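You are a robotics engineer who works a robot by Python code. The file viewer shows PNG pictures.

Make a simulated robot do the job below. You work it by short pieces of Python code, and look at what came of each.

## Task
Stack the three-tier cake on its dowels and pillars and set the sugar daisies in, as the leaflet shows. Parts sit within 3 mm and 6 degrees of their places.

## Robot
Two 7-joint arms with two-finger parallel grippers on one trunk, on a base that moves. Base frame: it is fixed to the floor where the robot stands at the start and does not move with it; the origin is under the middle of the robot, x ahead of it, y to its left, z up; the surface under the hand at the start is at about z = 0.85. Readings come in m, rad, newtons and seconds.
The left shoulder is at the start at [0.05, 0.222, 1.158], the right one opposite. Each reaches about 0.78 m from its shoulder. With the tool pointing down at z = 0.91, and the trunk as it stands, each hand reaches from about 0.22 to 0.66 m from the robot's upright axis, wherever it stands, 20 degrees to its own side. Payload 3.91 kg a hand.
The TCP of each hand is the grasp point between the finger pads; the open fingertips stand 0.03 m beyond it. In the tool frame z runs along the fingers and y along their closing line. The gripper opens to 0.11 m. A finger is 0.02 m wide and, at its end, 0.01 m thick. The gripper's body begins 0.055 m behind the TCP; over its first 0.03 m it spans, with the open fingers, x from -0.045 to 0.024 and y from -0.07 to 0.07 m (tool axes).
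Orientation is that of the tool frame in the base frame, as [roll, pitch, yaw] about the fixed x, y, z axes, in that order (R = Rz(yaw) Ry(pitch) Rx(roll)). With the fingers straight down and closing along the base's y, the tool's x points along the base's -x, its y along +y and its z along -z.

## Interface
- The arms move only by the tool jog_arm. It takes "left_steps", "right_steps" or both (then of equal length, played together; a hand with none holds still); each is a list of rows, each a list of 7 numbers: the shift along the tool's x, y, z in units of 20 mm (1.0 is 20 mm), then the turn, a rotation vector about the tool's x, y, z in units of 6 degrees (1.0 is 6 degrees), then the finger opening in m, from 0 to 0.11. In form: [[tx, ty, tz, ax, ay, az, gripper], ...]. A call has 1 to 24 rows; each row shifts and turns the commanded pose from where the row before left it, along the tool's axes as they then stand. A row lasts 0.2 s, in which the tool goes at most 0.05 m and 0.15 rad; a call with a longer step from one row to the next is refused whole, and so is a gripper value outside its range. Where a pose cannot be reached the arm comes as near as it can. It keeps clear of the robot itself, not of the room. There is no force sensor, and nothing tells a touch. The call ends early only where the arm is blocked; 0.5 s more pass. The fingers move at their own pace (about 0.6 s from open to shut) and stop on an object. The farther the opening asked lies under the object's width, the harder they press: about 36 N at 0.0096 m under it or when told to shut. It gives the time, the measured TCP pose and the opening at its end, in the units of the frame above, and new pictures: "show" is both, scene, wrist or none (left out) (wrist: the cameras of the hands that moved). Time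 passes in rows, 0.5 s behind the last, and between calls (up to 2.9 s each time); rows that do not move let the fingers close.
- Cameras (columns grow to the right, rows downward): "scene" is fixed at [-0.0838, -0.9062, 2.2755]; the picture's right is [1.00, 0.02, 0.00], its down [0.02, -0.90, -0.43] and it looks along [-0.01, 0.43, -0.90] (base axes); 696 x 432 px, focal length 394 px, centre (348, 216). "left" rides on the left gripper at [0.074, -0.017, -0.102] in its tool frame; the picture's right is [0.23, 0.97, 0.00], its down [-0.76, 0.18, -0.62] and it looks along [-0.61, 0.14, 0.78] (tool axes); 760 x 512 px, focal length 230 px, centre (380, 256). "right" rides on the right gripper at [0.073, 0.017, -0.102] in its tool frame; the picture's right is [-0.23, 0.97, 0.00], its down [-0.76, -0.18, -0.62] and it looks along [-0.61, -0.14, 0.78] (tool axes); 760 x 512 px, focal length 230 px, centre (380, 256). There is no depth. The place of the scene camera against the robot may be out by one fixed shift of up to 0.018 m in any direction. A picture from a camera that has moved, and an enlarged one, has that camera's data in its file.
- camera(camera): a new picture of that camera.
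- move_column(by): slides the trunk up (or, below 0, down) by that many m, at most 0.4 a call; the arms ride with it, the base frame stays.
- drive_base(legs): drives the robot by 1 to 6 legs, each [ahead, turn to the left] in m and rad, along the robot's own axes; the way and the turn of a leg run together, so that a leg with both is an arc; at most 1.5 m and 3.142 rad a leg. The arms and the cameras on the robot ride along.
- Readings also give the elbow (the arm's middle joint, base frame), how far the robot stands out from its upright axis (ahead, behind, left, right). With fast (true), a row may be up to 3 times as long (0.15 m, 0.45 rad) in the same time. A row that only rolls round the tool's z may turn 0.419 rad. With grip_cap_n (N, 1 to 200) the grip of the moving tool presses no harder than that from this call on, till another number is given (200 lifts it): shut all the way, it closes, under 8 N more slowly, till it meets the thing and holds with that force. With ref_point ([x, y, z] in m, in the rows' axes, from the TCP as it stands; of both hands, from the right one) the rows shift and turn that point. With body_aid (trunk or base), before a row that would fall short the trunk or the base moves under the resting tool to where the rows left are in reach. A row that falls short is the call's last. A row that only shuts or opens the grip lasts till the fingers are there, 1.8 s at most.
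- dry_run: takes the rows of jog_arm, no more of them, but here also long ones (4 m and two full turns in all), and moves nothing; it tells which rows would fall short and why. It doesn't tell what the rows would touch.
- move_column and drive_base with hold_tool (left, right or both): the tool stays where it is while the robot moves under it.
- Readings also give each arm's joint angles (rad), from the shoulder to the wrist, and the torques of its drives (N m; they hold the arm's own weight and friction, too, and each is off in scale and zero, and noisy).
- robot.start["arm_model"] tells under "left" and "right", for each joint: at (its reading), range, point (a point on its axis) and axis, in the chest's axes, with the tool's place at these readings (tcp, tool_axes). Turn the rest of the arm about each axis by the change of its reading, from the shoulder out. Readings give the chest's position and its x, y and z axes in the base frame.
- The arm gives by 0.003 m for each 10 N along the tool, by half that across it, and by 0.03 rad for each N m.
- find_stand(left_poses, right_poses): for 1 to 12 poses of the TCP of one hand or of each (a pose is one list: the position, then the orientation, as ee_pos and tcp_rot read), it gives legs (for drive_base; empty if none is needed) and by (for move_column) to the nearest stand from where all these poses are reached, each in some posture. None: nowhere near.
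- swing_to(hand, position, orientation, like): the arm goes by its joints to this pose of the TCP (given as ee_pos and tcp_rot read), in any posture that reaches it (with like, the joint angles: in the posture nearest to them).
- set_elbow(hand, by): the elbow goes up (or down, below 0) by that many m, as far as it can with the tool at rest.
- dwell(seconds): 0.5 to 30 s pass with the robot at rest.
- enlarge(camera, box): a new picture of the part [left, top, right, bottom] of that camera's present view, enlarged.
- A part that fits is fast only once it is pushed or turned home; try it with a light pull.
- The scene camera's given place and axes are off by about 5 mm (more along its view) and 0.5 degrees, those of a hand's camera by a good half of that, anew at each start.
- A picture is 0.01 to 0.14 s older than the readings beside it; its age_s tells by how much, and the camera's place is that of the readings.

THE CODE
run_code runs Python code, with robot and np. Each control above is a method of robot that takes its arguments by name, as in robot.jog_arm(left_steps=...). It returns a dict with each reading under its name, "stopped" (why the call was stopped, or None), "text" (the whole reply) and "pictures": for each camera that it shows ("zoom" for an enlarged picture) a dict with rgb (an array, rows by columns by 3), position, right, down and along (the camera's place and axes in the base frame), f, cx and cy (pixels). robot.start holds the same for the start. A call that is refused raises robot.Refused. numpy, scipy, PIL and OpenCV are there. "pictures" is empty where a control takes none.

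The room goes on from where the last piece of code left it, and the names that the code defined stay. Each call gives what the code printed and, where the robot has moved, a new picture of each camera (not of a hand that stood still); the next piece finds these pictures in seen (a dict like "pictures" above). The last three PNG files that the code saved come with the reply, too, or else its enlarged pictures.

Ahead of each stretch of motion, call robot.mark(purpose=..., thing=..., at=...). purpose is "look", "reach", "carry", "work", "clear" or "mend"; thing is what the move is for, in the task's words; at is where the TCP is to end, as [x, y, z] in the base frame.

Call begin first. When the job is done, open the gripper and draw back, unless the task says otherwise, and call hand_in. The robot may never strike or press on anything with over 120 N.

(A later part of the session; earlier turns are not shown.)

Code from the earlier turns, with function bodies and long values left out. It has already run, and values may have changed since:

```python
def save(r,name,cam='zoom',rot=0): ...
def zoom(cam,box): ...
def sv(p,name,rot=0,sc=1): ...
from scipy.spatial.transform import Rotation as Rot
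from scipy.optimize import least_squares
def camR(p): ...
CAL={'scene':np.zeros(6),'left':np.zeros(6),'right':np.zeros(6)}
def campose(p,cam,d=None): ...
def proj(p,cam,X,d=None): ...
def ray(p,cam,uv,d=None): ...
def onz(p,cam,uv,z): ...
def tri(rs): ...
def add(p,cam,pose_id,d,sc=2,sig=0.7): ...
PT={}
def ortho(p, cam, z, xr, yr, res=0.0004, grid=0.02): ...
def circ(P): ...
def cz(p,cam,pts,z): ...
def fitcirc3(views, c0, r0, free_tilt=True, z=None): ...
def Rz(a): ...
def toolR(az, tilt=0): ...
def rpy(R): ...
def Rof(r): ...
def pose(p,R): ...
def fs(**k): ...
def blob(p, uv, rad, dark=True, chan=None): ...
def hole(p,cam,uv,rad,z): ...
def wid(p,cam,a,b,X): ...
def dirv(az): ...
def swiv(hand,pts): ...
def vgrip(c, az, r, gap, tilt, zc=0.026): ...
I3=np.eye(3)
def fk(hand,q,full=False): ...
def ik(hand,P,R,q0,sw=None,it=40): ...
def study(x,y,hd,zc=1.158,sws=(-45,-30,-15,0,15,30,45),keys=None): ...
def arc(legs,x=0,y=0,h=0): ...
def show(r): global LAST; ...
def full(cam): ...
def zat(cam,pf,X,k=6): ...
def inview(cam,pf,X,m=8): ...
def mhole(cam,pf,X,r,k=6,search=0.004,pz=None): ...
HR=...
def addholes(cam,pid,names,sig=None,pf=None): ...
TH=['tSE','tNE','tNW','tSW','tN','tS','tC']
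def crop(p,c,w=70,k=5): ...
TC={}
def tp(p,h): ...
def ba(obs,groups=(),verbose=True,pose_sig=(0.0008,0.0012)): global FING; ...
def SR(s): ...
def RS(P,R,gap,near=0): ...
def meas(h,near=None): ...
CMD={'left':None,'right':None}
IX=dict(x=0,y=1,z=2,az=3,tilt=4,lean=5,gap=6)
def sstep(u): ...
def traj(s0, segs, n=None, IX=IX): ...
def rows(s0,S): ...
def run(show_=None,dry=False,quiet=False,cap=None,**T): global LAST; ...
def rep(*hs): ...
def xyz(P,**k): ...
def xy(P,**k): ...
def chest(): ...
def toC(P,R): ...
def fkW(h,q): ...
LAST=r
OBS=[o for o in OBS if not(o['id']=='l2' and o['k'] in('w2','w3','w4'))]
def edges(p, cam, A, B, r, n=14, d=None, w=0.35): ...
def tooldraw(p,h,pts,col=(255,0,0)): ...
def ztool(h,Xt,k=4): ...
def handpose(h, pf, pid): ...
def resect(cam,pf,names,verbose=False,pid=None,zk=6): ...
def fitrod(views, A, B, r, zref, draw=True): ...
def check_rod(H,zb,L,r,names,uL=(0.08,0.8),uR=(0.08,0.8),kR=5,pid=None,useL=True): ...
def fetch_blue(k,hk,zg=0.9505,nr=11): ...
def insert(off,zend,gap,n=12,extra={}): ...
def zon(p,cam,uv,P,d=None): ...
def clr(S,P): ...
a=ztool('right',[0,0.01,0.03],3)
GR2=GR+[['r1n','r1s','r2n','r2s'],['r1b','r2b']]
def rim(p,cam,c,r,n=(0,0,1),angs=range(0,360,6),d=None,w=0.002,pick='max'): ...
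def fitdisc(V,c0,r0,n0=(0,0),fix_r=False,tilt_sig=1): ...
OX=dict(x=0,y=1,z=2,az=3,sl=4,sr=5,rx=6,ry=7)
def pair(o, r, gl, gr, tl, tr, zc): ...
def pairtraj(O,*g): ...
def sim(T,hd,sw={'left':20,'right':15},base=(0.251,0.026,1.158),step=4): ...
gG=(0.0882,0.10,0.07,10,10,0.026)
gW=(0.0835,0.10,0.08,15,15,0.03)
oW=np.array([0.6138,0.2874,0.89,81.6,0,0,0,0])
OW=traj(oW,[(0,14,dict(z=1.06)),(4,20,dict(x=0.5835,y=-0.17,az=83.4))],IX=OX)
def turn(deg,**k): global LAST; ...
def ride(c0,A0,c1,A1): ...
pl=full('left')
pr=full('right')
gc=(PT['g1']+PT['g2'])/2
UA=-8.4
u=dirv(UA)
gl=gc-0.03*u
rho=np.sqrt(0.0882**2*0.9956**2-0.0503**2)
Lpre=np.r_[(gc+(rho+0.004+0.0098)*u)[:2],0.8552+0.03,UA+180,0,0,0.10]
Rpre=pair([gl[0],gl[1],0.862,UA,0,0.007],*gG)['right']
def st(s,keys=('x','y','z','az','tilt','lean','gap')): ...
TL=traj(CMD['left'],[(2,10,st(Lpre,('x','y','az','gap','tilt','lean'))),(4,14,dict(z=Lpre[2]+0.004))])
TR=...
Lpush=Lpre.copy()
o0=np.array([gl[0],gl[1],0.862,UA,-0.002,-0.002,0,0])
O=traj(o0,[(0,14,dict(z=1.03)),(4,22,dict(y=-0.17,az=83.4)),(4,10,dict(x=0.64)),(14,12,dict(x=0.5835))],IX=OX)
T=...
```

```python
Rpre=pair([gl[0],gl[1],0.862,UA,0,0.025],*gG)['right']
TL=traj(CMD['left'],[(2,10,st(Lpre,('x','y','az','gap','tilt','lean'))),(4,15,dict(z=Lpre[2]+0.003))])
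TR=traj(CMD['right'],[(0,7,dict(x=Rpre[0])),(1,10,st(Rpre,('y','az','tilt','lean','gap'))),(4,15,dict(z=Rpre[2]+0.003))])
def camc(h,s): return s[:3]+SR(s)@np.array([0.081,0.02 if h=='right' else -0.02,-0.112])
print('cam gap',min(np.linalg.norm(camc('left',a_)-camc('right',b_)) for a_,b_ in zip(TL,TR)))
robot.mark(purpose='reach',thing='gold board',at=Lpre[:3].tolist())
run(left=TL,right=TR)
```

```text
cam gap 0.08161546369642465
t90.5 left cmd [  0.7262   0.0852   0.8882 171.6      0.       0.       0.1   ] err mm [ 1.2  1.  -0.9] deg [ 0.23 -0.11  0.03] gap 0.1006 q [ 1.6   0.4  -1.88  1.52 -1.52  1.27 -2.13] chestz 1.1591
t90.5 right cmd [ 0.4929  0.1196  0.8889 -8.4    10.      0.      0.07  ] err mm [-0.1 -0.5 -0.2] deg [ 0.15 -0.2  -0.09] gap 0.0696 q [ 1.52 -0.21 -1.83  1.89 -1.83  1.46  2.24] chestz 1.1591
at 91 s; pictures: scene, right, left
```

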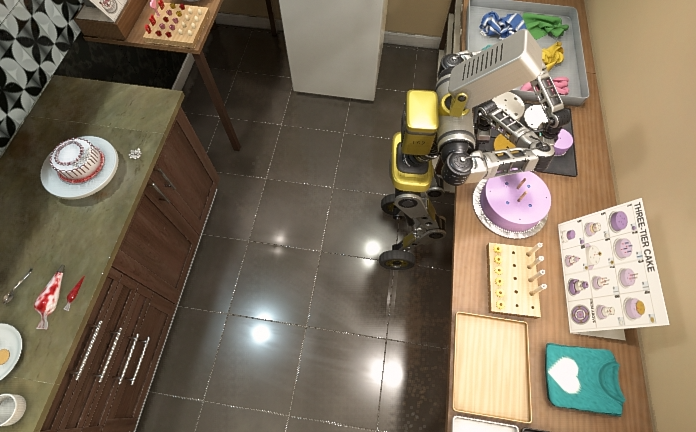

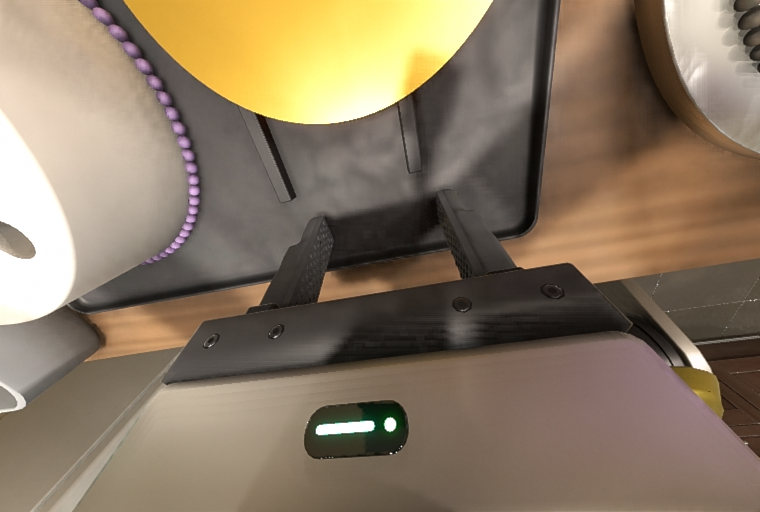

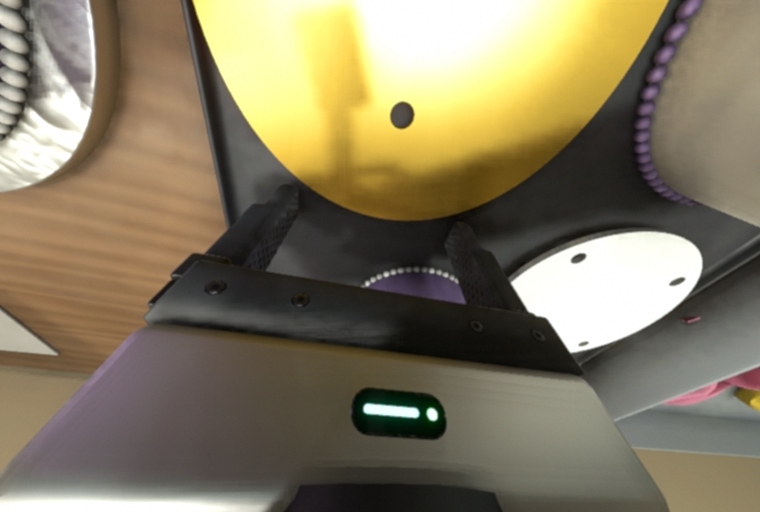

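```python
def resect2(cam,pts,discs,pri=(.0008,.0012)):
    # pts: (p,X,uv); discs: (p,c,r,n,uvs)
    def res(x):
        d=CAL[cam]+x; r=[np.ravel([(proj(p,cam,X,d)-uv)/0.7 for p,X,uv in pts])]
        for p,c,rr,n,uvs in discs:
            o,R=campose(p,cam,d); U=np.array(uvs); D=np.c_[(U[:,0]-p['cx'])/p['f'],(U[:,1]-p['cy'])/p['f'],np.ones(len(U))]@R.T
            X=o+D*(((c-o)@n)/(D@n))[:,None]; r.append((np.linalg.norm(X-c,axis=1)-rr)/0.0002)
        r.append(x/np.repeat(pri,3)); return np.concatenate(r)
    s=least_squares(res,np.zeros(6),x_scale=0.001,loss='cauchy',f_scale=2); print(cam,'d',s.x*1e3,'med',np.median(np.abs(s.fun[:-6])),len(s.fun)-6)
    return CAL[cam]+s.x
def hp(h,pf,d):
    o,R=campose(pf,h,d); ot,Rt=campose(dict(TC[h]),h); Rw=R@Rt.T; return RS(o-Rw@ot,Rw,CMD[h][6],CMD[h][3])
def hperr(h,pf,d):
    s=hp(h,pf,d); print(h,'true-cmd',np.round((s-CMD[h])[:6]*[1e3,1e3,1e3,1,1,1],2)); return s
def tips(s):
    return np.array([s[:3]+SR(s)@np.array([x,y*s[6]/2,0.03]) for x in (0.0098,-0.0098) for y in (-1,1)])
pl=full('left'); pr=full('right'); gn=np.array([0.096,-0.013,1]); gc=(PT['g1']+PT['g2'])/2
zl=zoom('left',[180,0,680,337]); zr=zoom('right',[110,0,510,270])
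pts=[]
for k in ('g2','w3','w1','w4'):
    p,uv,Xc,rr,e=mhole('left',pl,PT[k],HR[k],k=4); print(k,rr,e)
    if e<0.0005: pts.append((p,PT[k],uv))
dL=resect2('left',pts,[(zl,gc,0.0882,gn,rim(zl,'left',gc,0.0882,gn,range(-90,90,4),w=0.003))]); sL=hperr('left',pl,dL); print(tips(sL))
a=zoom('right',[240,120,440,255]); sv((255*(a['rgb']/255.)**0.6).astype('u1'),'l1.png',0,2)
for k in ('r1n','r1s','r1b','r2n','r2s','r2b'): print(k,proj(a,'right',PT[k])*2)
```

```text
g2 0.005893106312510249 8.342509162951282e-05
w3 0.004793335295915109 9.573758191821699e-05
w1 0.004740539737940296 0.00012501736911211484
w4 0.009811748494014607 0.007061805155844621
left d [ 0.1969 -0.8719  0.1036  0.7265  0.0075  1.5795] med 0.18119189795981483 51
left true-cmd [ 1.62  1.35 -0.26  0.28 -0.04 -0.06]
[[0.7111 0.0384 0.8579]
 [0.7252 0.1374 0.858 ]
 [0.7305 0.0357 0.8579]
 [0.7446 0.1346 0.858 ]]
r1n [1296.2356  411.7344]
r1s [1389.8233  391.475 ]
r1b [1378.3825  373.0366]
r2n [318.9202 636.4657]
r2s [400.5063 618.0356]
r2b [437.3051 588.7506]
at 91 s; pictures: l1.png
```

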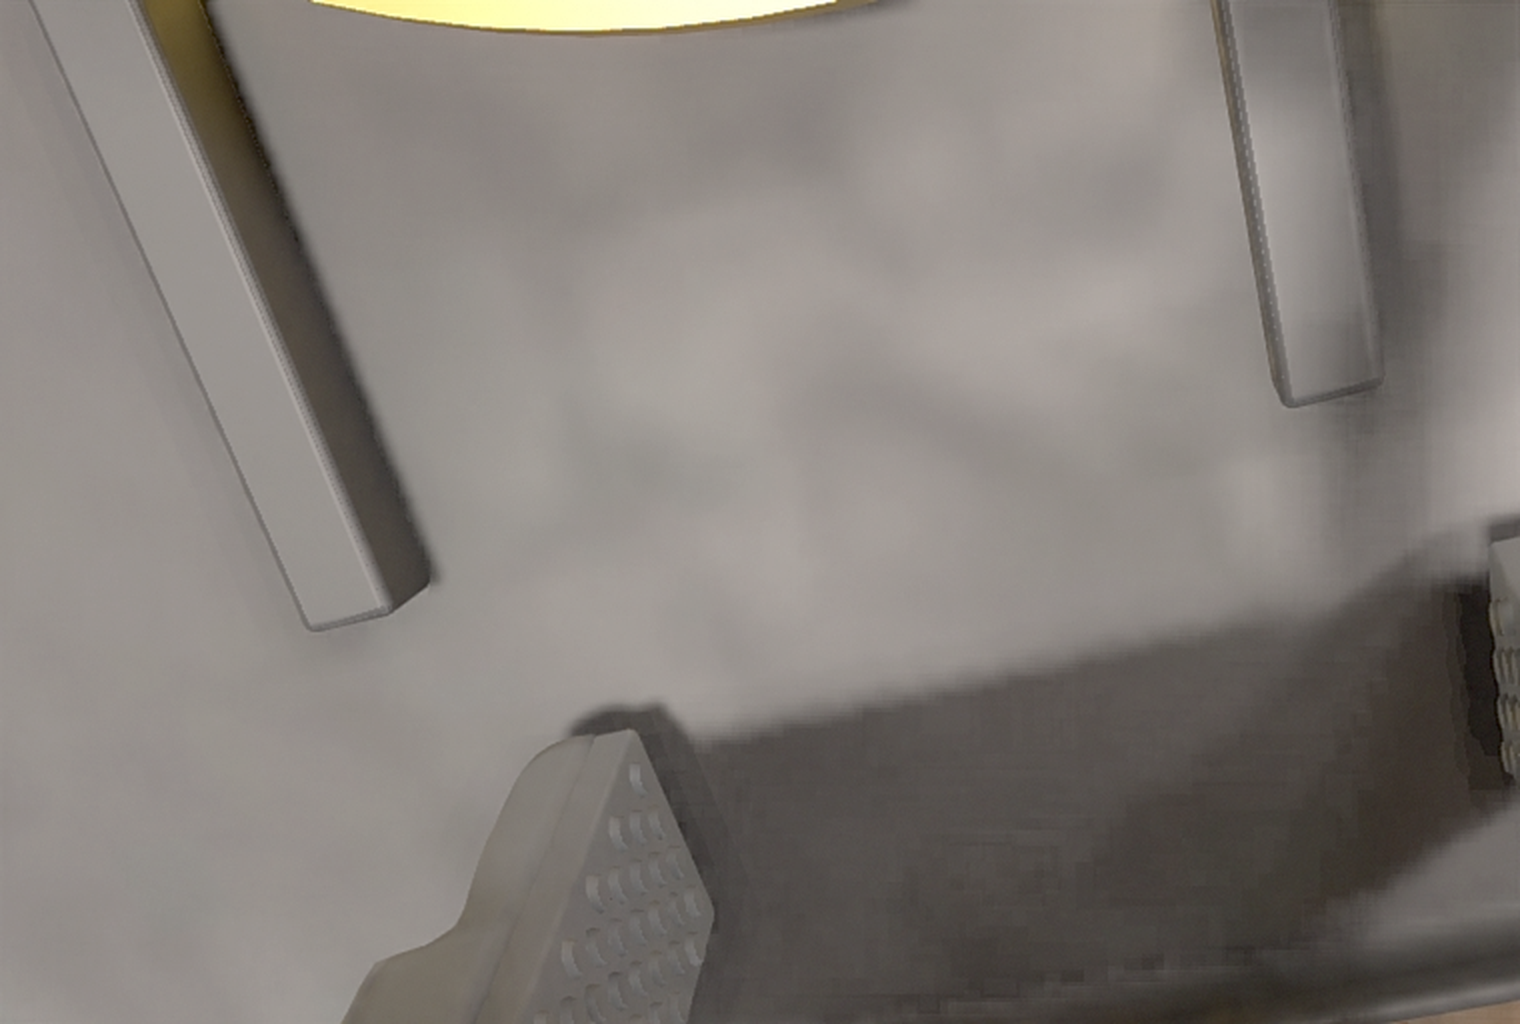

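```python
pts=[(a,PT[k],np.array(v)/2) for k,v in dict(r1n=(1286,408),r1s=(1385,385),r2n=(310,633),r2s=(393,614),r2b=(434,581)).items()]
dR=resect2('right',pts,[(zr,gc,0.0882,gn,rim(zr,'right',gc,0.0882,gn,range(110,240,4),w=0.002))]); sR=hperr('right',pr,dR); print(tips(sR))
BI={'left':(sL-CMD['left'])[:3],'right':(sR-CMD['right'])[:3]}; print(BI)
Lp=Lpre[:3]-0.034*u-BI['left']; Lp[2]=0.8545+0.03-BI['left'][2]
Le=pair([gl[0],gl[1],0.8622,UA,0.003,0.003],*gG)['left']; Le[:3]-=BI['left']; print(Lp,Le,tips(Le))
TL=traj(CMD['left'],[(0,2,dict(z=Lp[2])),(1,8,xy(Lp)),(9,5,st(Le,('x','y','z','tilt')))])
print([round(tips(s)[:,2].min()+BI['left'][2],4) for s in TL])
robot.mark(purpose='work',thing='gold board',at=Le[:3].tolist())
run(left=TL)
```

```text
right d [ 0.6131  0.5991  0.3871  0.59   -0.6487  0.0444] med 0.4316233346035592 37
right true-cmd [ 1.92  0.83 -0.89  0.   -0.08  0.11]
[[0.5146 0.153  0.8602]
 [0.5044 0.0837 0.8601]
 [0.4955 0.1558 0.8568]
 [0.4853 0.0865 0.8567]]
{'left': array([ 0.0016,  0.0013, -0.0003]), 'right': array([ 0.0019,  0.0008, -0.0009])}
[0.6909 0.0888 0.8848] [  0.6987   0.0876   0.8864 171.6     10.       0.       0.1   ] [[0.6767 0.0403 0.8585]
 [0.6913 0.1393 0.8585]
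 [0.6958 0.0375 0.8551]
 [0.7104 0.1364 0.8551]]
[np.float64(0.8562), np.float64(0.8545), np.float64(0.8545), np.float64(0.8545), np.float64(0.8545), np.float64(0.8545), np.float64(0.8545), np.float64(0.8545), np.float64(0.8545), np.float64(0.8545), np.float64(0.8545), np.float64(0.8546), np.float64(0.8548), np.float64(0.8549)]
t93.7 left cmd [  0.6987   0.0876   0.8864 171.6     10.       0.       0.1   ] err mm [ 2.2 -0.4  0. ] deg [ 0.4  -0.09  0.09] gap 0.1006 q [ 1.57  0.39 -1.86  1.48 -1.4   1.38 -2.18] chestz 1.1591
at 94 s; pictures: scene, left
```

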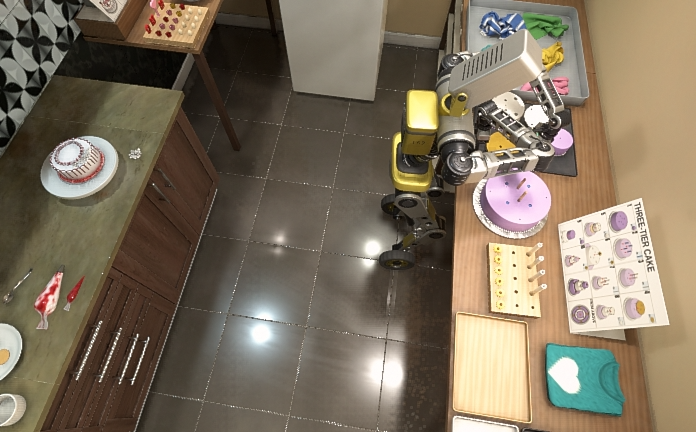

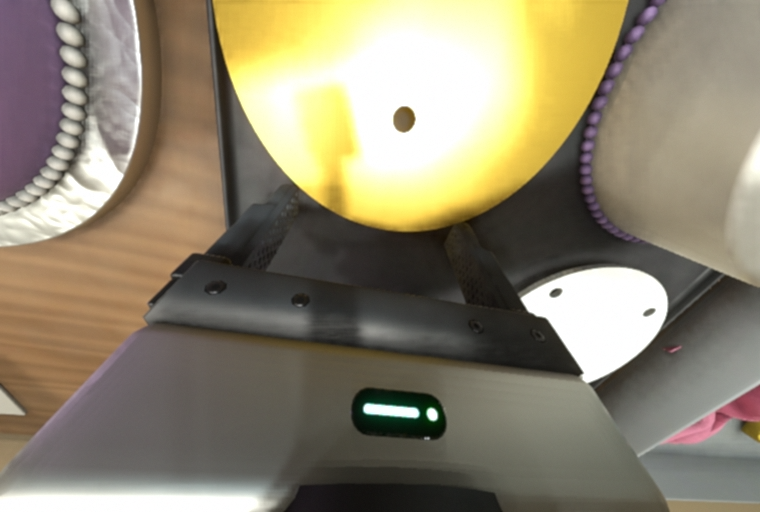

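```python
pl=full('left'); pr=full('right'); ps=full('scene')
pts=[]
for k in ('w3','w1'):
    p,uv,Xc,rr,e=mhole('left',pl,PT[k],HR[k],k=4); print(k,rr,e); pts.append((p,PT[k],uv))
dL=resect2('left',pts,[]); sL=hperr('left',pl,dL)
# right hand has not moved: keep its true pose
def dfrom(h,pf,s):
    ot,Rt=campose(dict(TC[h]),h); o=s[:3]+SR(s)@ot; R=SR(s)@Rt; R0=camR(pf)
    return np.r_[R0.T@(o-pf['position']),Rot.from_matrix(R0.T@R).as_rotvec()]
dR=dfrom('right',pr,sR)
zl=zoom('left',[180,0,680,337]); zr=zoom('right',[110,0,560,303]); zs=zat('scene',ps,gl,6)
c0=np.r_[gl[:2],0.866]
V=[ray(zl,'left',uv,dL) for uv in rim(zl,'left',c0,0.0882,angs=range(-110,100,4),d=dL,w=0.004)]+[ray(zr,'right',uv,dR) for uv in rim(zr,'right',c0,0.0882,angs=range(90,260,4),d=dR,w=0.004)]
GD=fitdisc(V,c0,0.0882,fix_r=True); print(GD)
p,uv,Xc,rr,e=mhole('left',pl,c0+0.028*u,0.0058,k=4); print('hole',onz_:=(lambda o,v,z:o+v*(z-o[2])/v[2])(*ray(p,'left',uv,dL),GD[0][2]),rr,e)
sv(zs,'l1.png',0,1.5); sv(zr,'l2.png')
```

```text
w3 0.004732372285632266 6.908603351710348e-05
w1 0.0047255220311236525 0.00012684807093444987
left d [-0.1921  0.5505 -0.4309 -0.2989  0.345   0.2685] med 0.19675427353458225 4
left true-cmd [ 2.28  0.54  0.63  0.22 -0.19  0.09]
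(array([ 0.6118,  0.102 ,  0.8674,  0.0877, -0.011 ,  0.0039]), 86, 85)
hole [0.6397 0.0974 0.8674] 0.005862153308235087 4.388835505989789e-05
at 94 s; pictures: l1.png, l2.png
```

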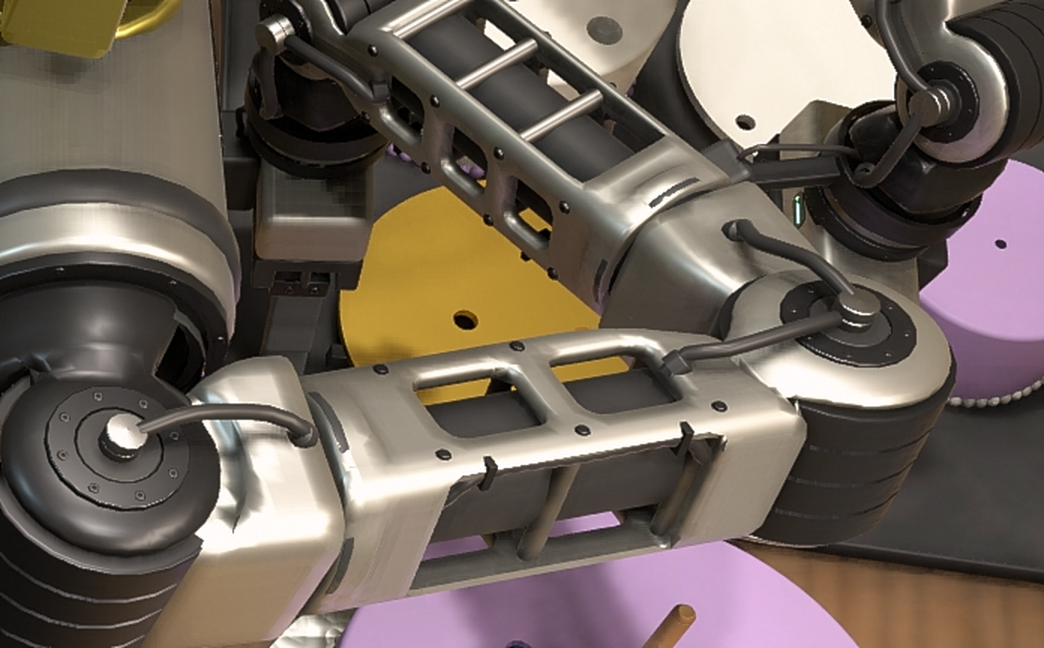

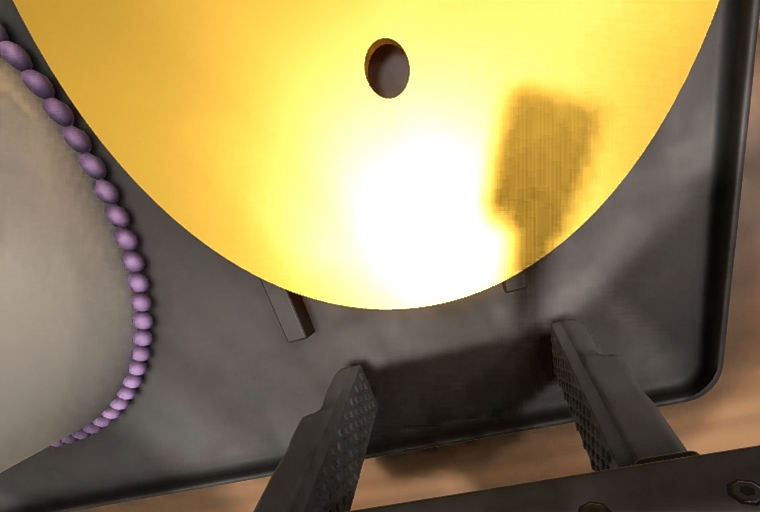

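```python
CMD['left']=sL.copy(); CMD['right']=sR.copy()
og=np.array([0.6118,0.102,0.8622,UA,-0.003,-0.003,0,0])
pre=pair([*og[:4],0.002,0.002],*gG); sq=pair(og,*gG)
K6=('x','y','z','az','tilt','lean')
TL=traj(CMD['left'],[(0,5,st(pre['left'],K6)),(5,5,st(sq['left'],K6))],n=11)
TR=traj(CMD['right'],[(0,6,st(pre['right'],K6)),(5,5,st(sq['right'],K6))],n=11)
robot.mark(purpose='reach',thing='gold board',at=sq['right'][:3].tolist())
run(left=TL,right=TR); tq0={h:np.array(LAST[h+'_joint torques']) for h in CMD}
robot.mark(purpose='carry',thing='gold board',at=pair([0.5835,-0.17,0.95,83.4,0,0],*gG)['right'][:3].tolist())
O=traj(og,[(0,6,dict(z=0.885))],IX=OX); run(**pairtraj(O,*gG)); og=O[-1].copy()
a=ztool('left',[0.0,0,0.03],2); b=ztool('right',[0.0,0,0.03],2); sv(np.hstack([a['rgb'],b['rgb']]),'l1.png')
```

```text
t96.0 left cmd [  0.6945   0.0898   0.8861 171.6     10.       0.       0.1   ] err mm [ 0.8 -0.8  0.2] deg [ 0.12 -0.2  -0.15] gap 0.1007 q [ 1.58  0.4  -1.86  1.51 -1.4   1.38 -2.16] chestz 1.1591
t96.0 right cmd [ 0.5208  0.1154  0.8861 -8.4    10.      0.      0.07  ] err mm [-3.6 -0.7  2.6] deg [ 0.49 -0.49 -0.03] gap 0.0697 q [ 1.53 -0.17 -1.83  1.86 -1.83  1.43  2.15] chestz 1.1591
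t97.7 left cmd [  0.6945   0.0898   0.9089 171.6     10.       0.       0.1   ] err mm [1.4 1.3 0.3] deg [ 0.23 -0.26 -0.26] gap 0.1006 q [ 1.64  0.41 -1.87  1.53 -1.35  1.4  -2.16] chestz 1.158
t97.7 right cmd [ 0.5208  0.1154  0.9089 -8.4    10.      0.      0.07  ] err mm [-3.1 -0.5  1.1] deg [ 0.61 -0.26 -0.38] gap 0.0697 q [ 1.57 -0.16 -1.78  1.88 -1.78  1.47  2.15] chestz 1.158
at 98 s; pictures: scene, right, left, l1.png
```

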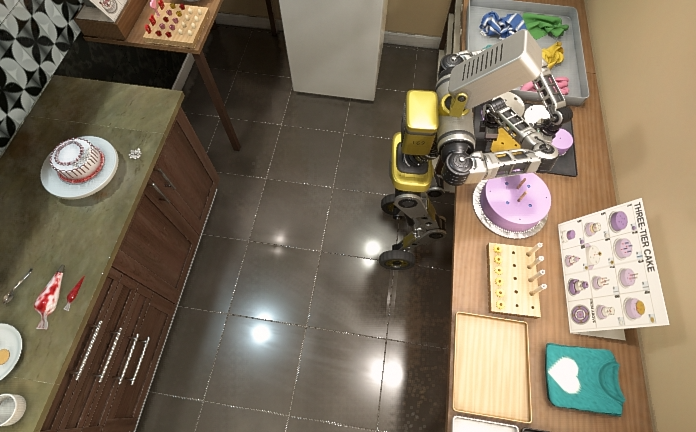

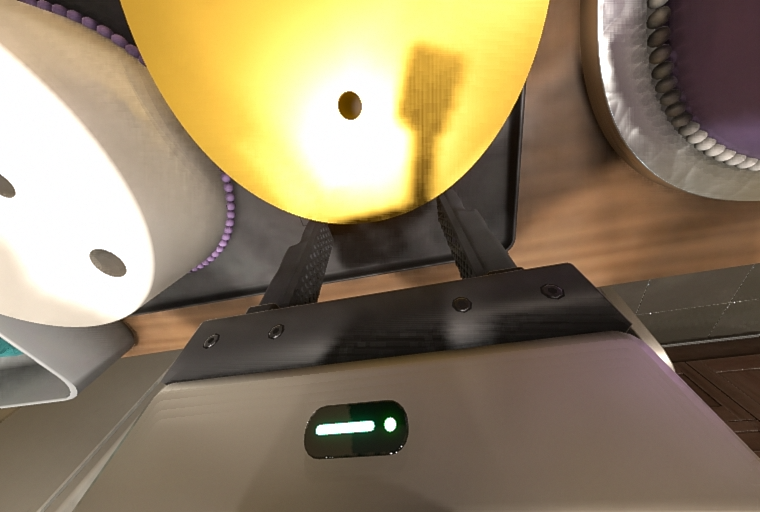

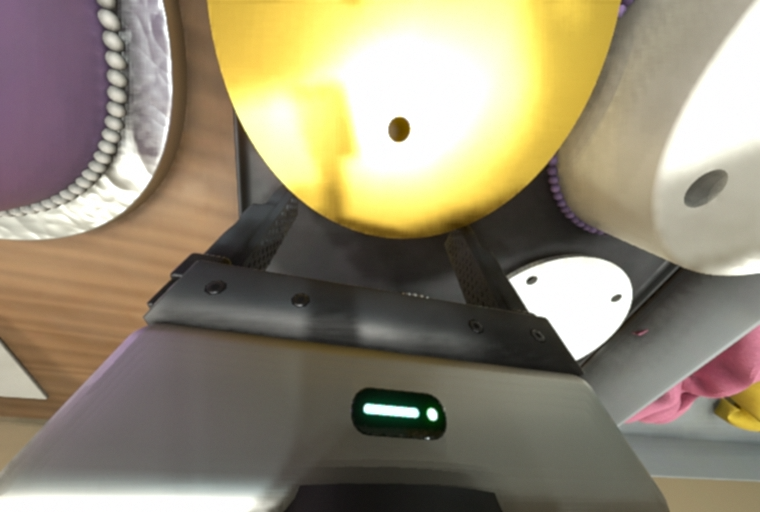

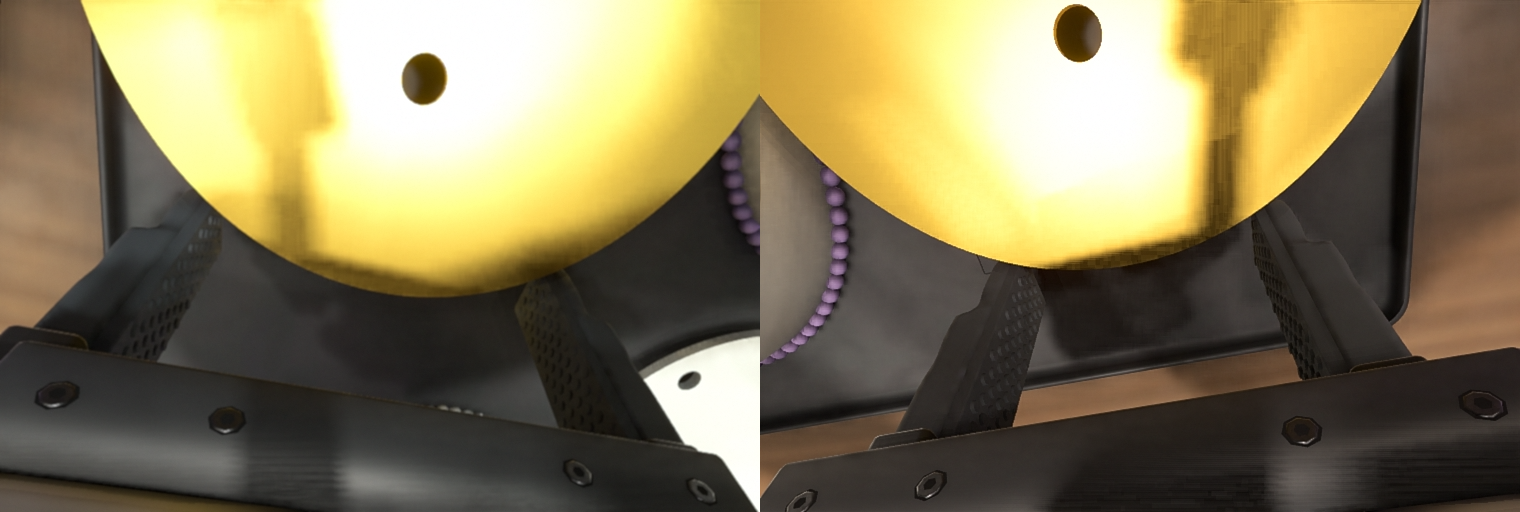

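```python
def intool(h,r,cW,w=0.004,box=None,s=None):
    # disc pose in the tool frame, from the hand's own camera
    s=CMD[h] if s is None else s; R=SR(s); c=R.T@(cW-s[:3]); n=R.T@[0,0,1.]
    z=tp(zoom(h,box or ([170,0,650,323] if h=='left' else [100,0,580,323])),h)
    # work in a level frame tied to the tool
    zz={**z,'position':s[:3]+R@z['position'],'right':R@z['right'],'down':R@z['down'],'along':R@z['along']}
    az=s[3]+180; c0=np.array(cW,float)
    for w_ in (w,0.0015):
        V=[ray(zz,h,uv) for uv in rim(zz,h,c0,r,angs=np.arange(az-110,az+110,3),w=w_)]
        O=np.array([o for o,v in V]); D=np.array([v for o,v in V])
        def res(x):
            n=np.r_[x[3:5],1]; X=O+D*(((x[:3]-O)@n)/(D@n))[:,None]
            return np.r_[(np.linalg.norm(X-x[:3],axis=1)-r)/0.0001,x[3:5]/0.01]
        f=least_squares(res,np.r_[c0,0,0],loss='cauchy',f_scale=2,x_scale=0.001); c0=f.x[:3]
    t=tips(s)[:2]; print(h,'centre',c0,'slope',f.x[3:5],'n',len(V),(np.abs(f.fun[:-2])<3).sum(),'top above inner tips mm',np.round((c0[2]-(t[:,:2]-c0[:2])@f.x[3:5]-t[:,2])*1e3,1),'in tool',np.round(R.T@(c0-s[:3])*1e3,1))
    return c0,zz
cW=np.r_[og[:2],og[2]+0.004]
cl,_=intool('left',0.0882,cW); cr,_=intool('right',0.0882,cW); print('interference mm',(cr-cl)@u*1e3)
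sv(a,'l1.png',0,0.2)
```

```text
left centre [0.6101 0.1014 0.8895] slope [-0.0074 -0.0053] n 66 66 top above inner tips mm [8.5 9.2] in tool [80.6 -0.8 33.9]
right centre [0.6144 0.1022 0.8886] slope [-0.0083 -0.0039] n 63 63 top above inner tips mm [7.1 6.8] in tool [89.6 -0.6 36.4]
interference mm 4.19464987067343
at 98 s; pictures: l1.png
```

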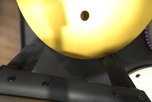

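```python
CC=(PT['mN']+PT['mS'])/2; CA=np.degrees(np.arctan2(*(PT['mN']-PT['mS'])[1::-1])); print(CC,CA)
O1=traj(og,[(0,4,dict(sl=-0.0035,sr=-0.0035)),(0,20,dict(z=1.035)),(7,17,dict(az=30,x=0.635,y=0.04))],IX=OX)
O2=traj(O1[-1],[(0,22,dict(y=CC[1],az=CA+0.9)),(4,18,dict(x=CC[0])),(19,5,dict(z=1.021))],IX=OX)
T=pairtraj(np.vstack([O1,O2]),*gG)
if run(dry=True,**T):
    run(**pairtraj(O1,*gG)); og=O1[-1].copy()
    cW=np.r_[og[:2],og[2]+0.004]; cl,_=intool('left',0.0882,cW); cr,_=intool('right',0.0882,cW); print('interference mm',(cr-cl)@dirv(og[3])*1e3)
sv(a,'l1.png',0,0.2)
```

```text
[ 0.5835 -0.1699  0.9407] 83.33252462862059
dry 48 every row is in reach
t102.8 left cmd [  0.707    0.0816   1.0589 210.      10.       0.       0.1   ] err mm [ 1.2  1.7 -1.4] deg [ 0.06 -0.15 -0.15] gap 0.1005 q [ 1.9   0.44 -1.76  1.49 -1.1   1.56 -1.55] chestz 1.1572
t102.8 right cmd [ 0.5558 -0.0057  1.0589 30.     10.      0.      0.07  ] err mm [-2.3 -1.3  0.8] deg [ 0.6  -0.55 -0.44] gap 0.0697 q [ 1.73  0.38 -1.37  2.17 -1.46  1.65  1.22] chestz 1.1572
left centre [0.6334 0.0377 1.0399] slope [-0.0118 -0.0124] n 66 64 top above inner tips mm [ 9.7 10.2] in tool [81.  -1.2 33.6]
right centre [0.6378 0.0411 1.0396] slope [-0.0003 -0.0037] n 63 62 top above inner tips mm [8.5 8.3] in tool [89.7  0.4 35.4]
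interference mm 5.495809112621159
at 103 s; pictures: scene, right, left, l1.png
```

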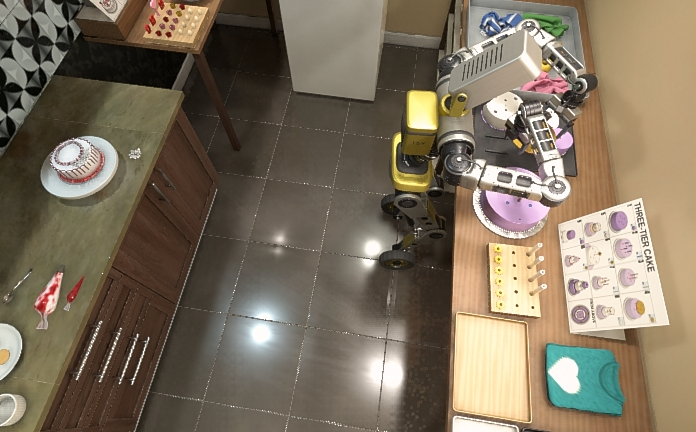

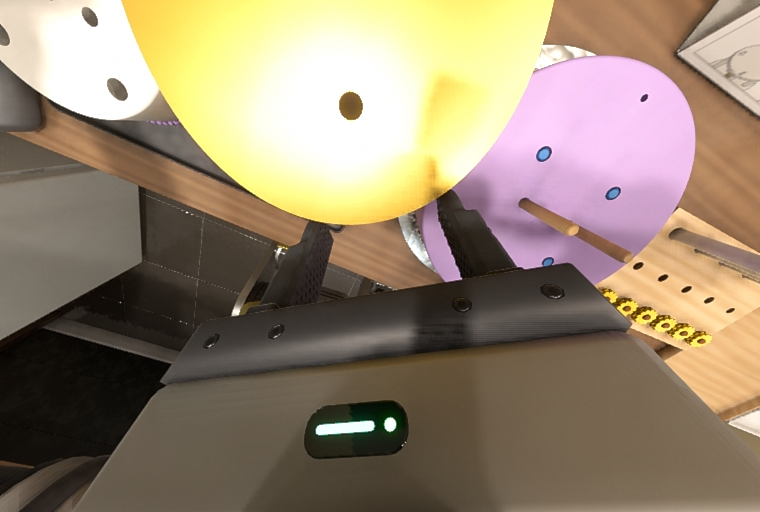

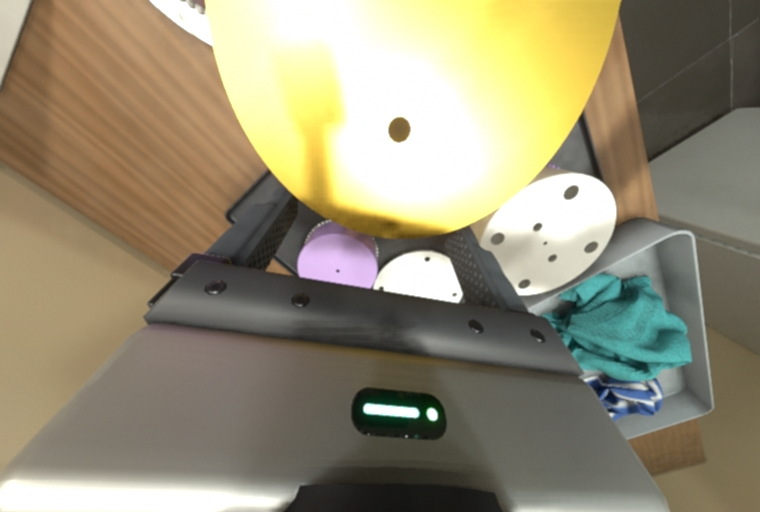

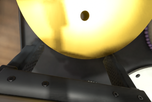

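```python
O2=traj(og,[(0,22,dict(y=CC[1],az=CA+0.9)),(4,18,dict(x=CC[0])),(19,5,dict(z=1.019))],IX=OX)
run(**pairtraj(O2,*gG)); og=O2[-1].copy()
cW=np.r_[og[:2],og[2]+0.005]; cl,_=intool('left',0.0882,cW); cr,_=intool('right',0.0882,cW); print('interference mm',(cr-cl)@dirv(og[3])*1e3)
pl=full('left'); pr=full('right')
a=zat('left',pl,cW+0.028*dirv(CA),6); b=zat('right',pr,cW-0.028*dirv(CA),6); sv(np.hstack([a['rgb'],b['rgb']]),'l1.png')
```

```text
t107.9 left cmd [  0.5918  -0.0872   1.0429 264.2325  10.       0.       0.1   ] err mm [-0.2  1.6 -1.3] deg [-0.09 -0.43 -0.09] gap 0.1005 q [ 2.06  0.05 -1.83  1.69 -1.07  1.15 -0.11] chestz 1.1571
t107.9 right cmd [ 0.5743 -0.261   1.0429 84.2325 10.      0.      0.07  ] err mm [-1.  -2.1  1.8] deg [-0.07 -0.78  0.21] gap 0.0698 q [ 1.46  1.31 -1.16  2.18 -1.32  1.71 -0.62] chestz 1.1571
left centre [ 0.5838 -0.1731  1.0273] slope [-0.0203 -0.0072] n 58 53 top above inner tips mm [13.9 11.9] in tool [82.2 -0.7 30.3]
right centre [ 0.5847 -0.1672  1.0237] slope [-0.0169  0.0147] n 63 62 top above inner tips mm [ 9.  10.3] in tool [89.6  1.  35.3]
interference mm 5.982781053123813
at 108 s; pictures: scene, right, left, l1.png
```

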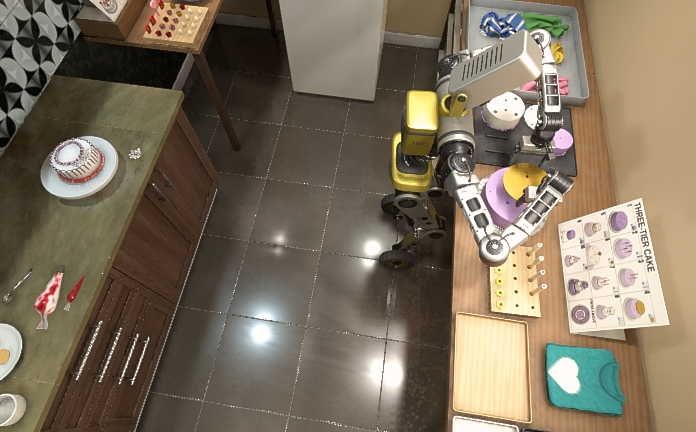

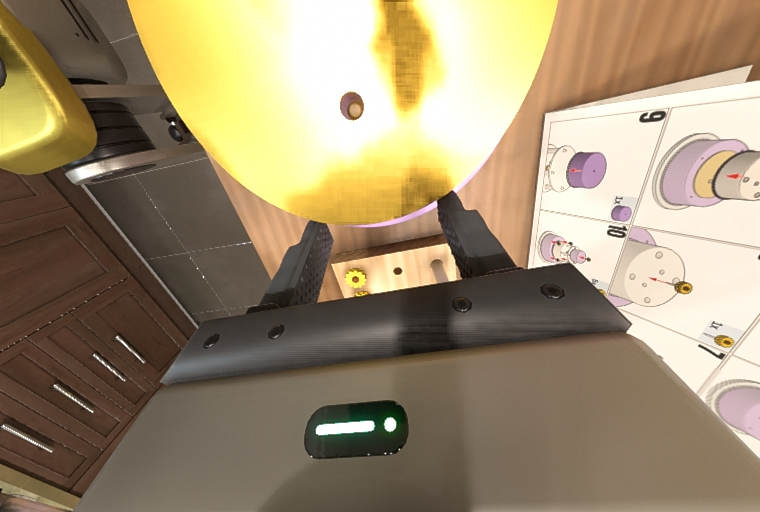

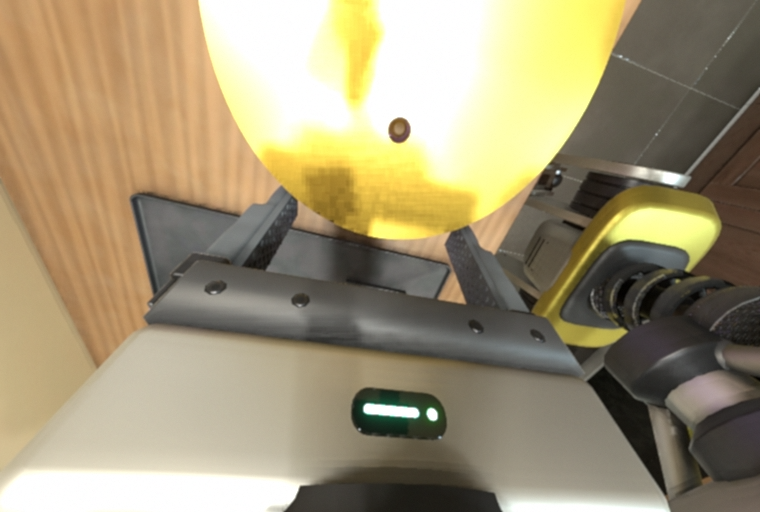

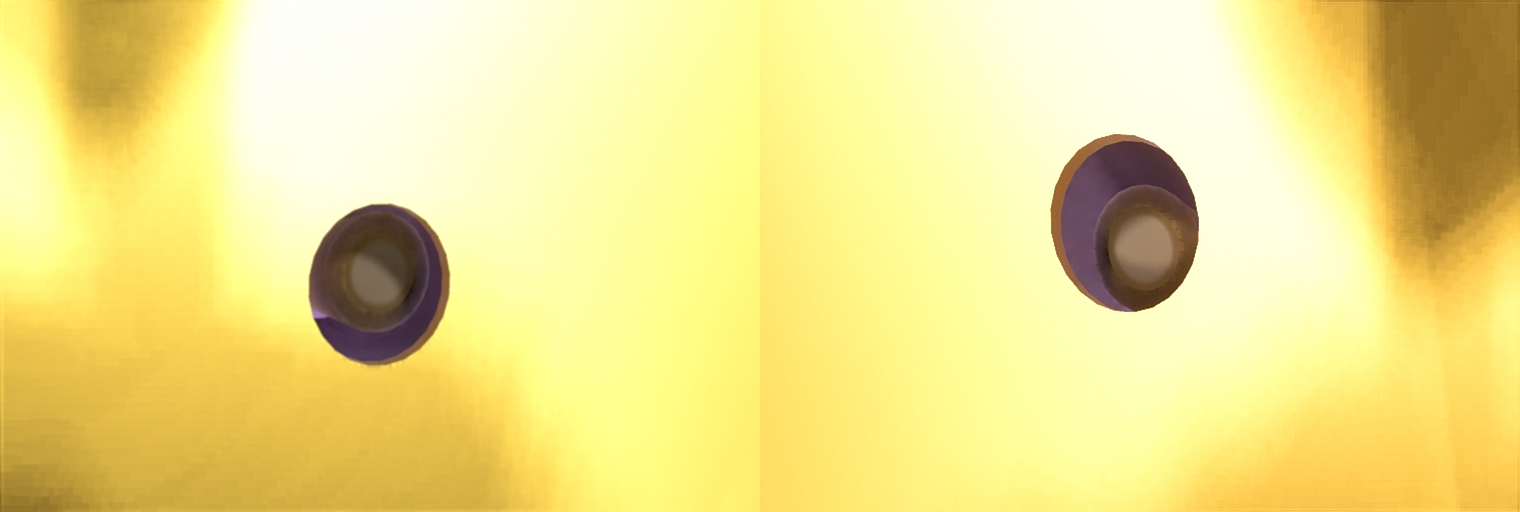

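```python
zb={'left':1.0258,'right':1.0245}
E={}
for h,p,hu,tu in (('left',a,(380,284),(378,273)),('right',b,(365,222),(383,249))):
    Hh=onz(p,h,hu,zb[h]); Tt=onz(p,h,tu,1.0105); E[h]=(Hh,Tt); print(h,Hh,Tt,(Tt-Hh)[:2]*1e3)
dl=(E['left'][1]-E['left'][0])[:2]; dr=(E['right'][1]-E['right'][0])[:2]
sh=(dl+dr)/2; rot=np.degrees(((dl-dr)@dirv(CA+90)[:2])/0.056); print('shift',sh*1e3,'rot',rot)
ps=full('scene'); zs=zat('scene',ps,cW,6); sv(zs,'l1.png',0,1.5)
```

```text
left [ 0.5866 -0.1405  1.0258] [ 0.5852 -0.1414  1.0105] [-1.3977 -0.8657]
right [ 0.5798 -0.1947  1.0245] [ 0.579  -0.1957  1.0105] [-0.8025 -0.9915]
shift [-1.1001 -0.9286] rot 0.6197894022504536
at 108 s; pictures: l1.png
```

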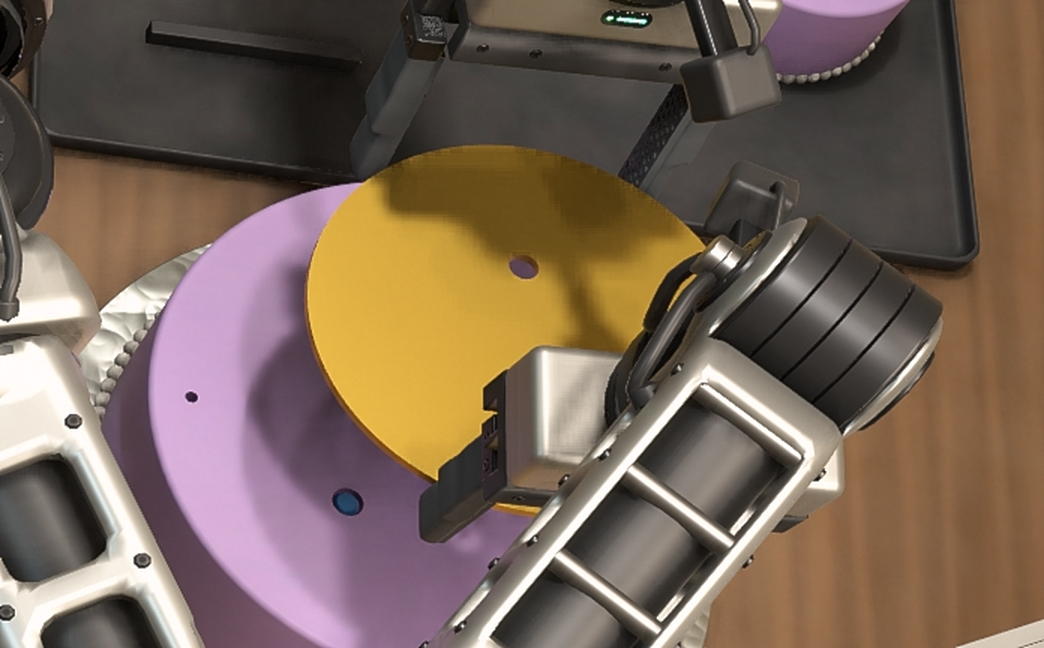

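```python
O=traj(og,[(0,3,dict(x=og[0]+sh[0],y=og[1]+sh[1],az=og[3]+rot)),(1,9,dict(z=0.994))],IX=OX)
run(**pairtraj(O,*gG)); og=O[-1].copy()
cW=np.r_[og[:2],og[2]+0.006]; cl,_=intool('left',0.0882,cW); cr,_=intool('right',0.0882,cW)
pl=full('left'); pr=full('right')
a=zat('left',pl,cW+0.028*dirv(CA),6); b=zat('right',pr,cW-0.028*dirv(CA),6); sv(np.hstack([a['rgb'],b['rgb']]),'l1.png')
```

```text
t110.3 left cmd [  0.5898  -0.0881   1.0179 264.8523  10.       0.       0.1   ] err mm [ 0.5  0.8 -2.1] deg [-0.14 -0.83  0.03] gap 0.1006 q [ 2.03  0.03 -1.87  1.71 -1.12  1.09 -0.07] chestz 1.1609
t110.3 right cmd [ 0.5741 -0.262   1.0179 84.8523 10.      0.      0.07  ] err mm [-0.8 -2.5  2. ] deg [-0.05 -0.66  0.03] gap 0.0698 q [ 1.41  1.33 -1.22  2.2  -1.38  1.63 -0.65] chestz 1.1609
left centre [ 0.5829 -0.1744  1.0023] slope [-0.0136 -0.0141] n 49 45 top above inner tips mm [13.9 12.7] in tool [82.6 -0.9 30.4]
right centre [ 0.5841 -0.1705  1.0023] slope [0.0016 0.0018] n 19 7 top above inner tips mm [12.4 12.3] in tool [87.9  1.7 31.4]
at 110 s; pictures: scene, right, left, l1.png
```

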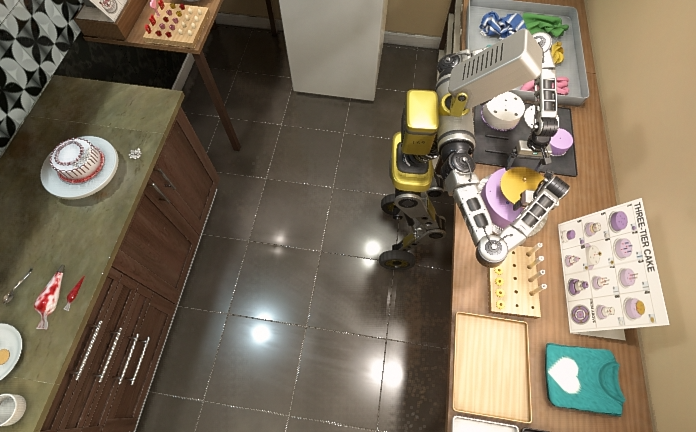

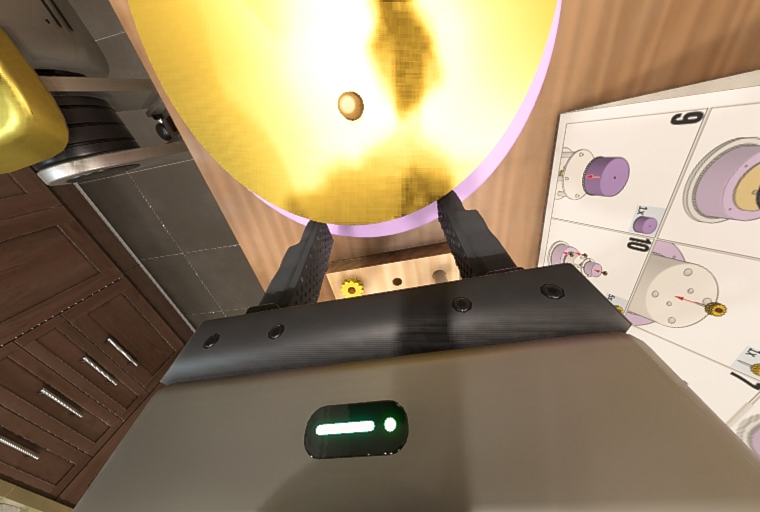

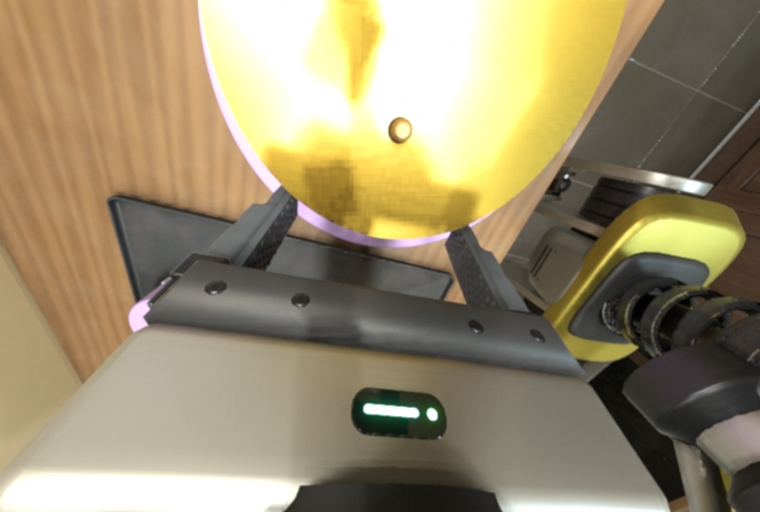

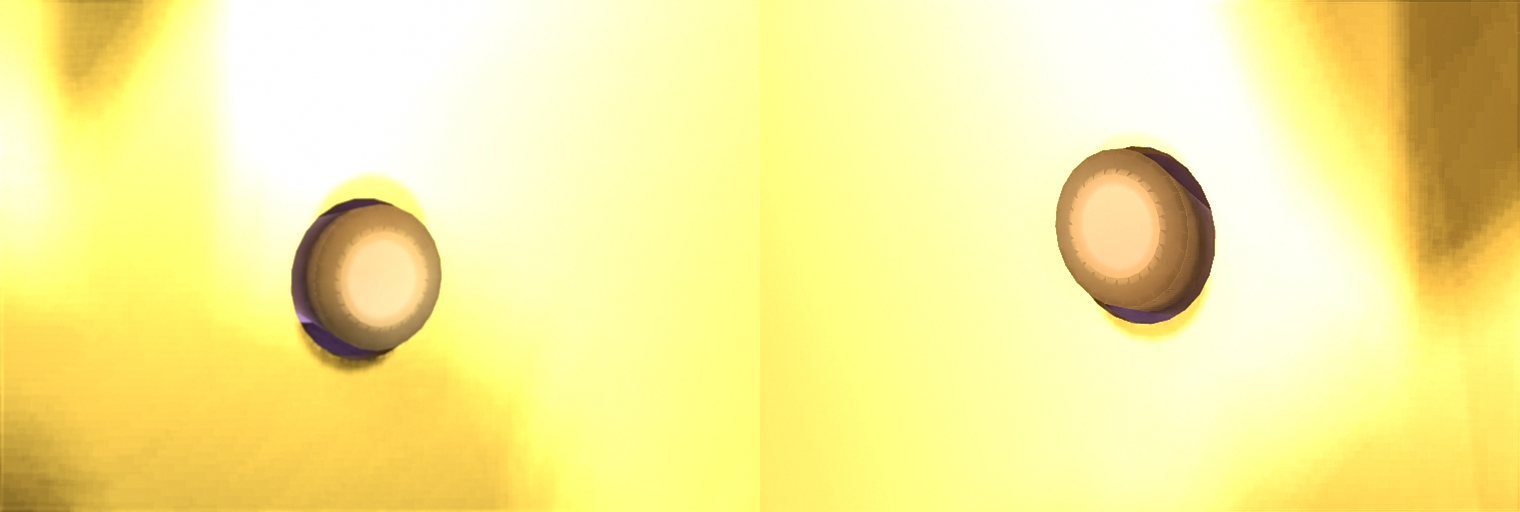

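```python
O=traj(og,[(0,11,dict(z=0.9512)),(10,10,dict(sl=0.006,sr=0.006))],IX=OX)
run(**pairtraj(O,*gG)); og=O[-1].copy()
pl=full('left'); pr=full('right'); ps=full('scene')
zs=zat('scene',ps,CC,6); sv(zs,'l1.png',0,1.5)
```

```text
t114.5 left cmd [  0.5907  -0.0786   0.9751 264.8523  10.       0.       0.1   ] err mm [-1.2  0.1 -0.7] deg [-0.08 -0.37  0.03] gap 0.1005 q [ 1.96  0.03 -1.95  1.75 -1.21  1.   -0.04] chestz 1.1609
t114.5 right cmd [ 0.5733 -0.2714  0.9751 84.8523 10.      0.      0.07  ] err mm [ 0.6 -0.6  3.6] deg [-0.17 -0.26  0.03] gap 0.0699 q [ 1.31  1.37 -1.26  2.2  -1.47  1.51 -0.71] chestz 1.1609
at 115 s; pictures: scene, right, left, l1.png
```

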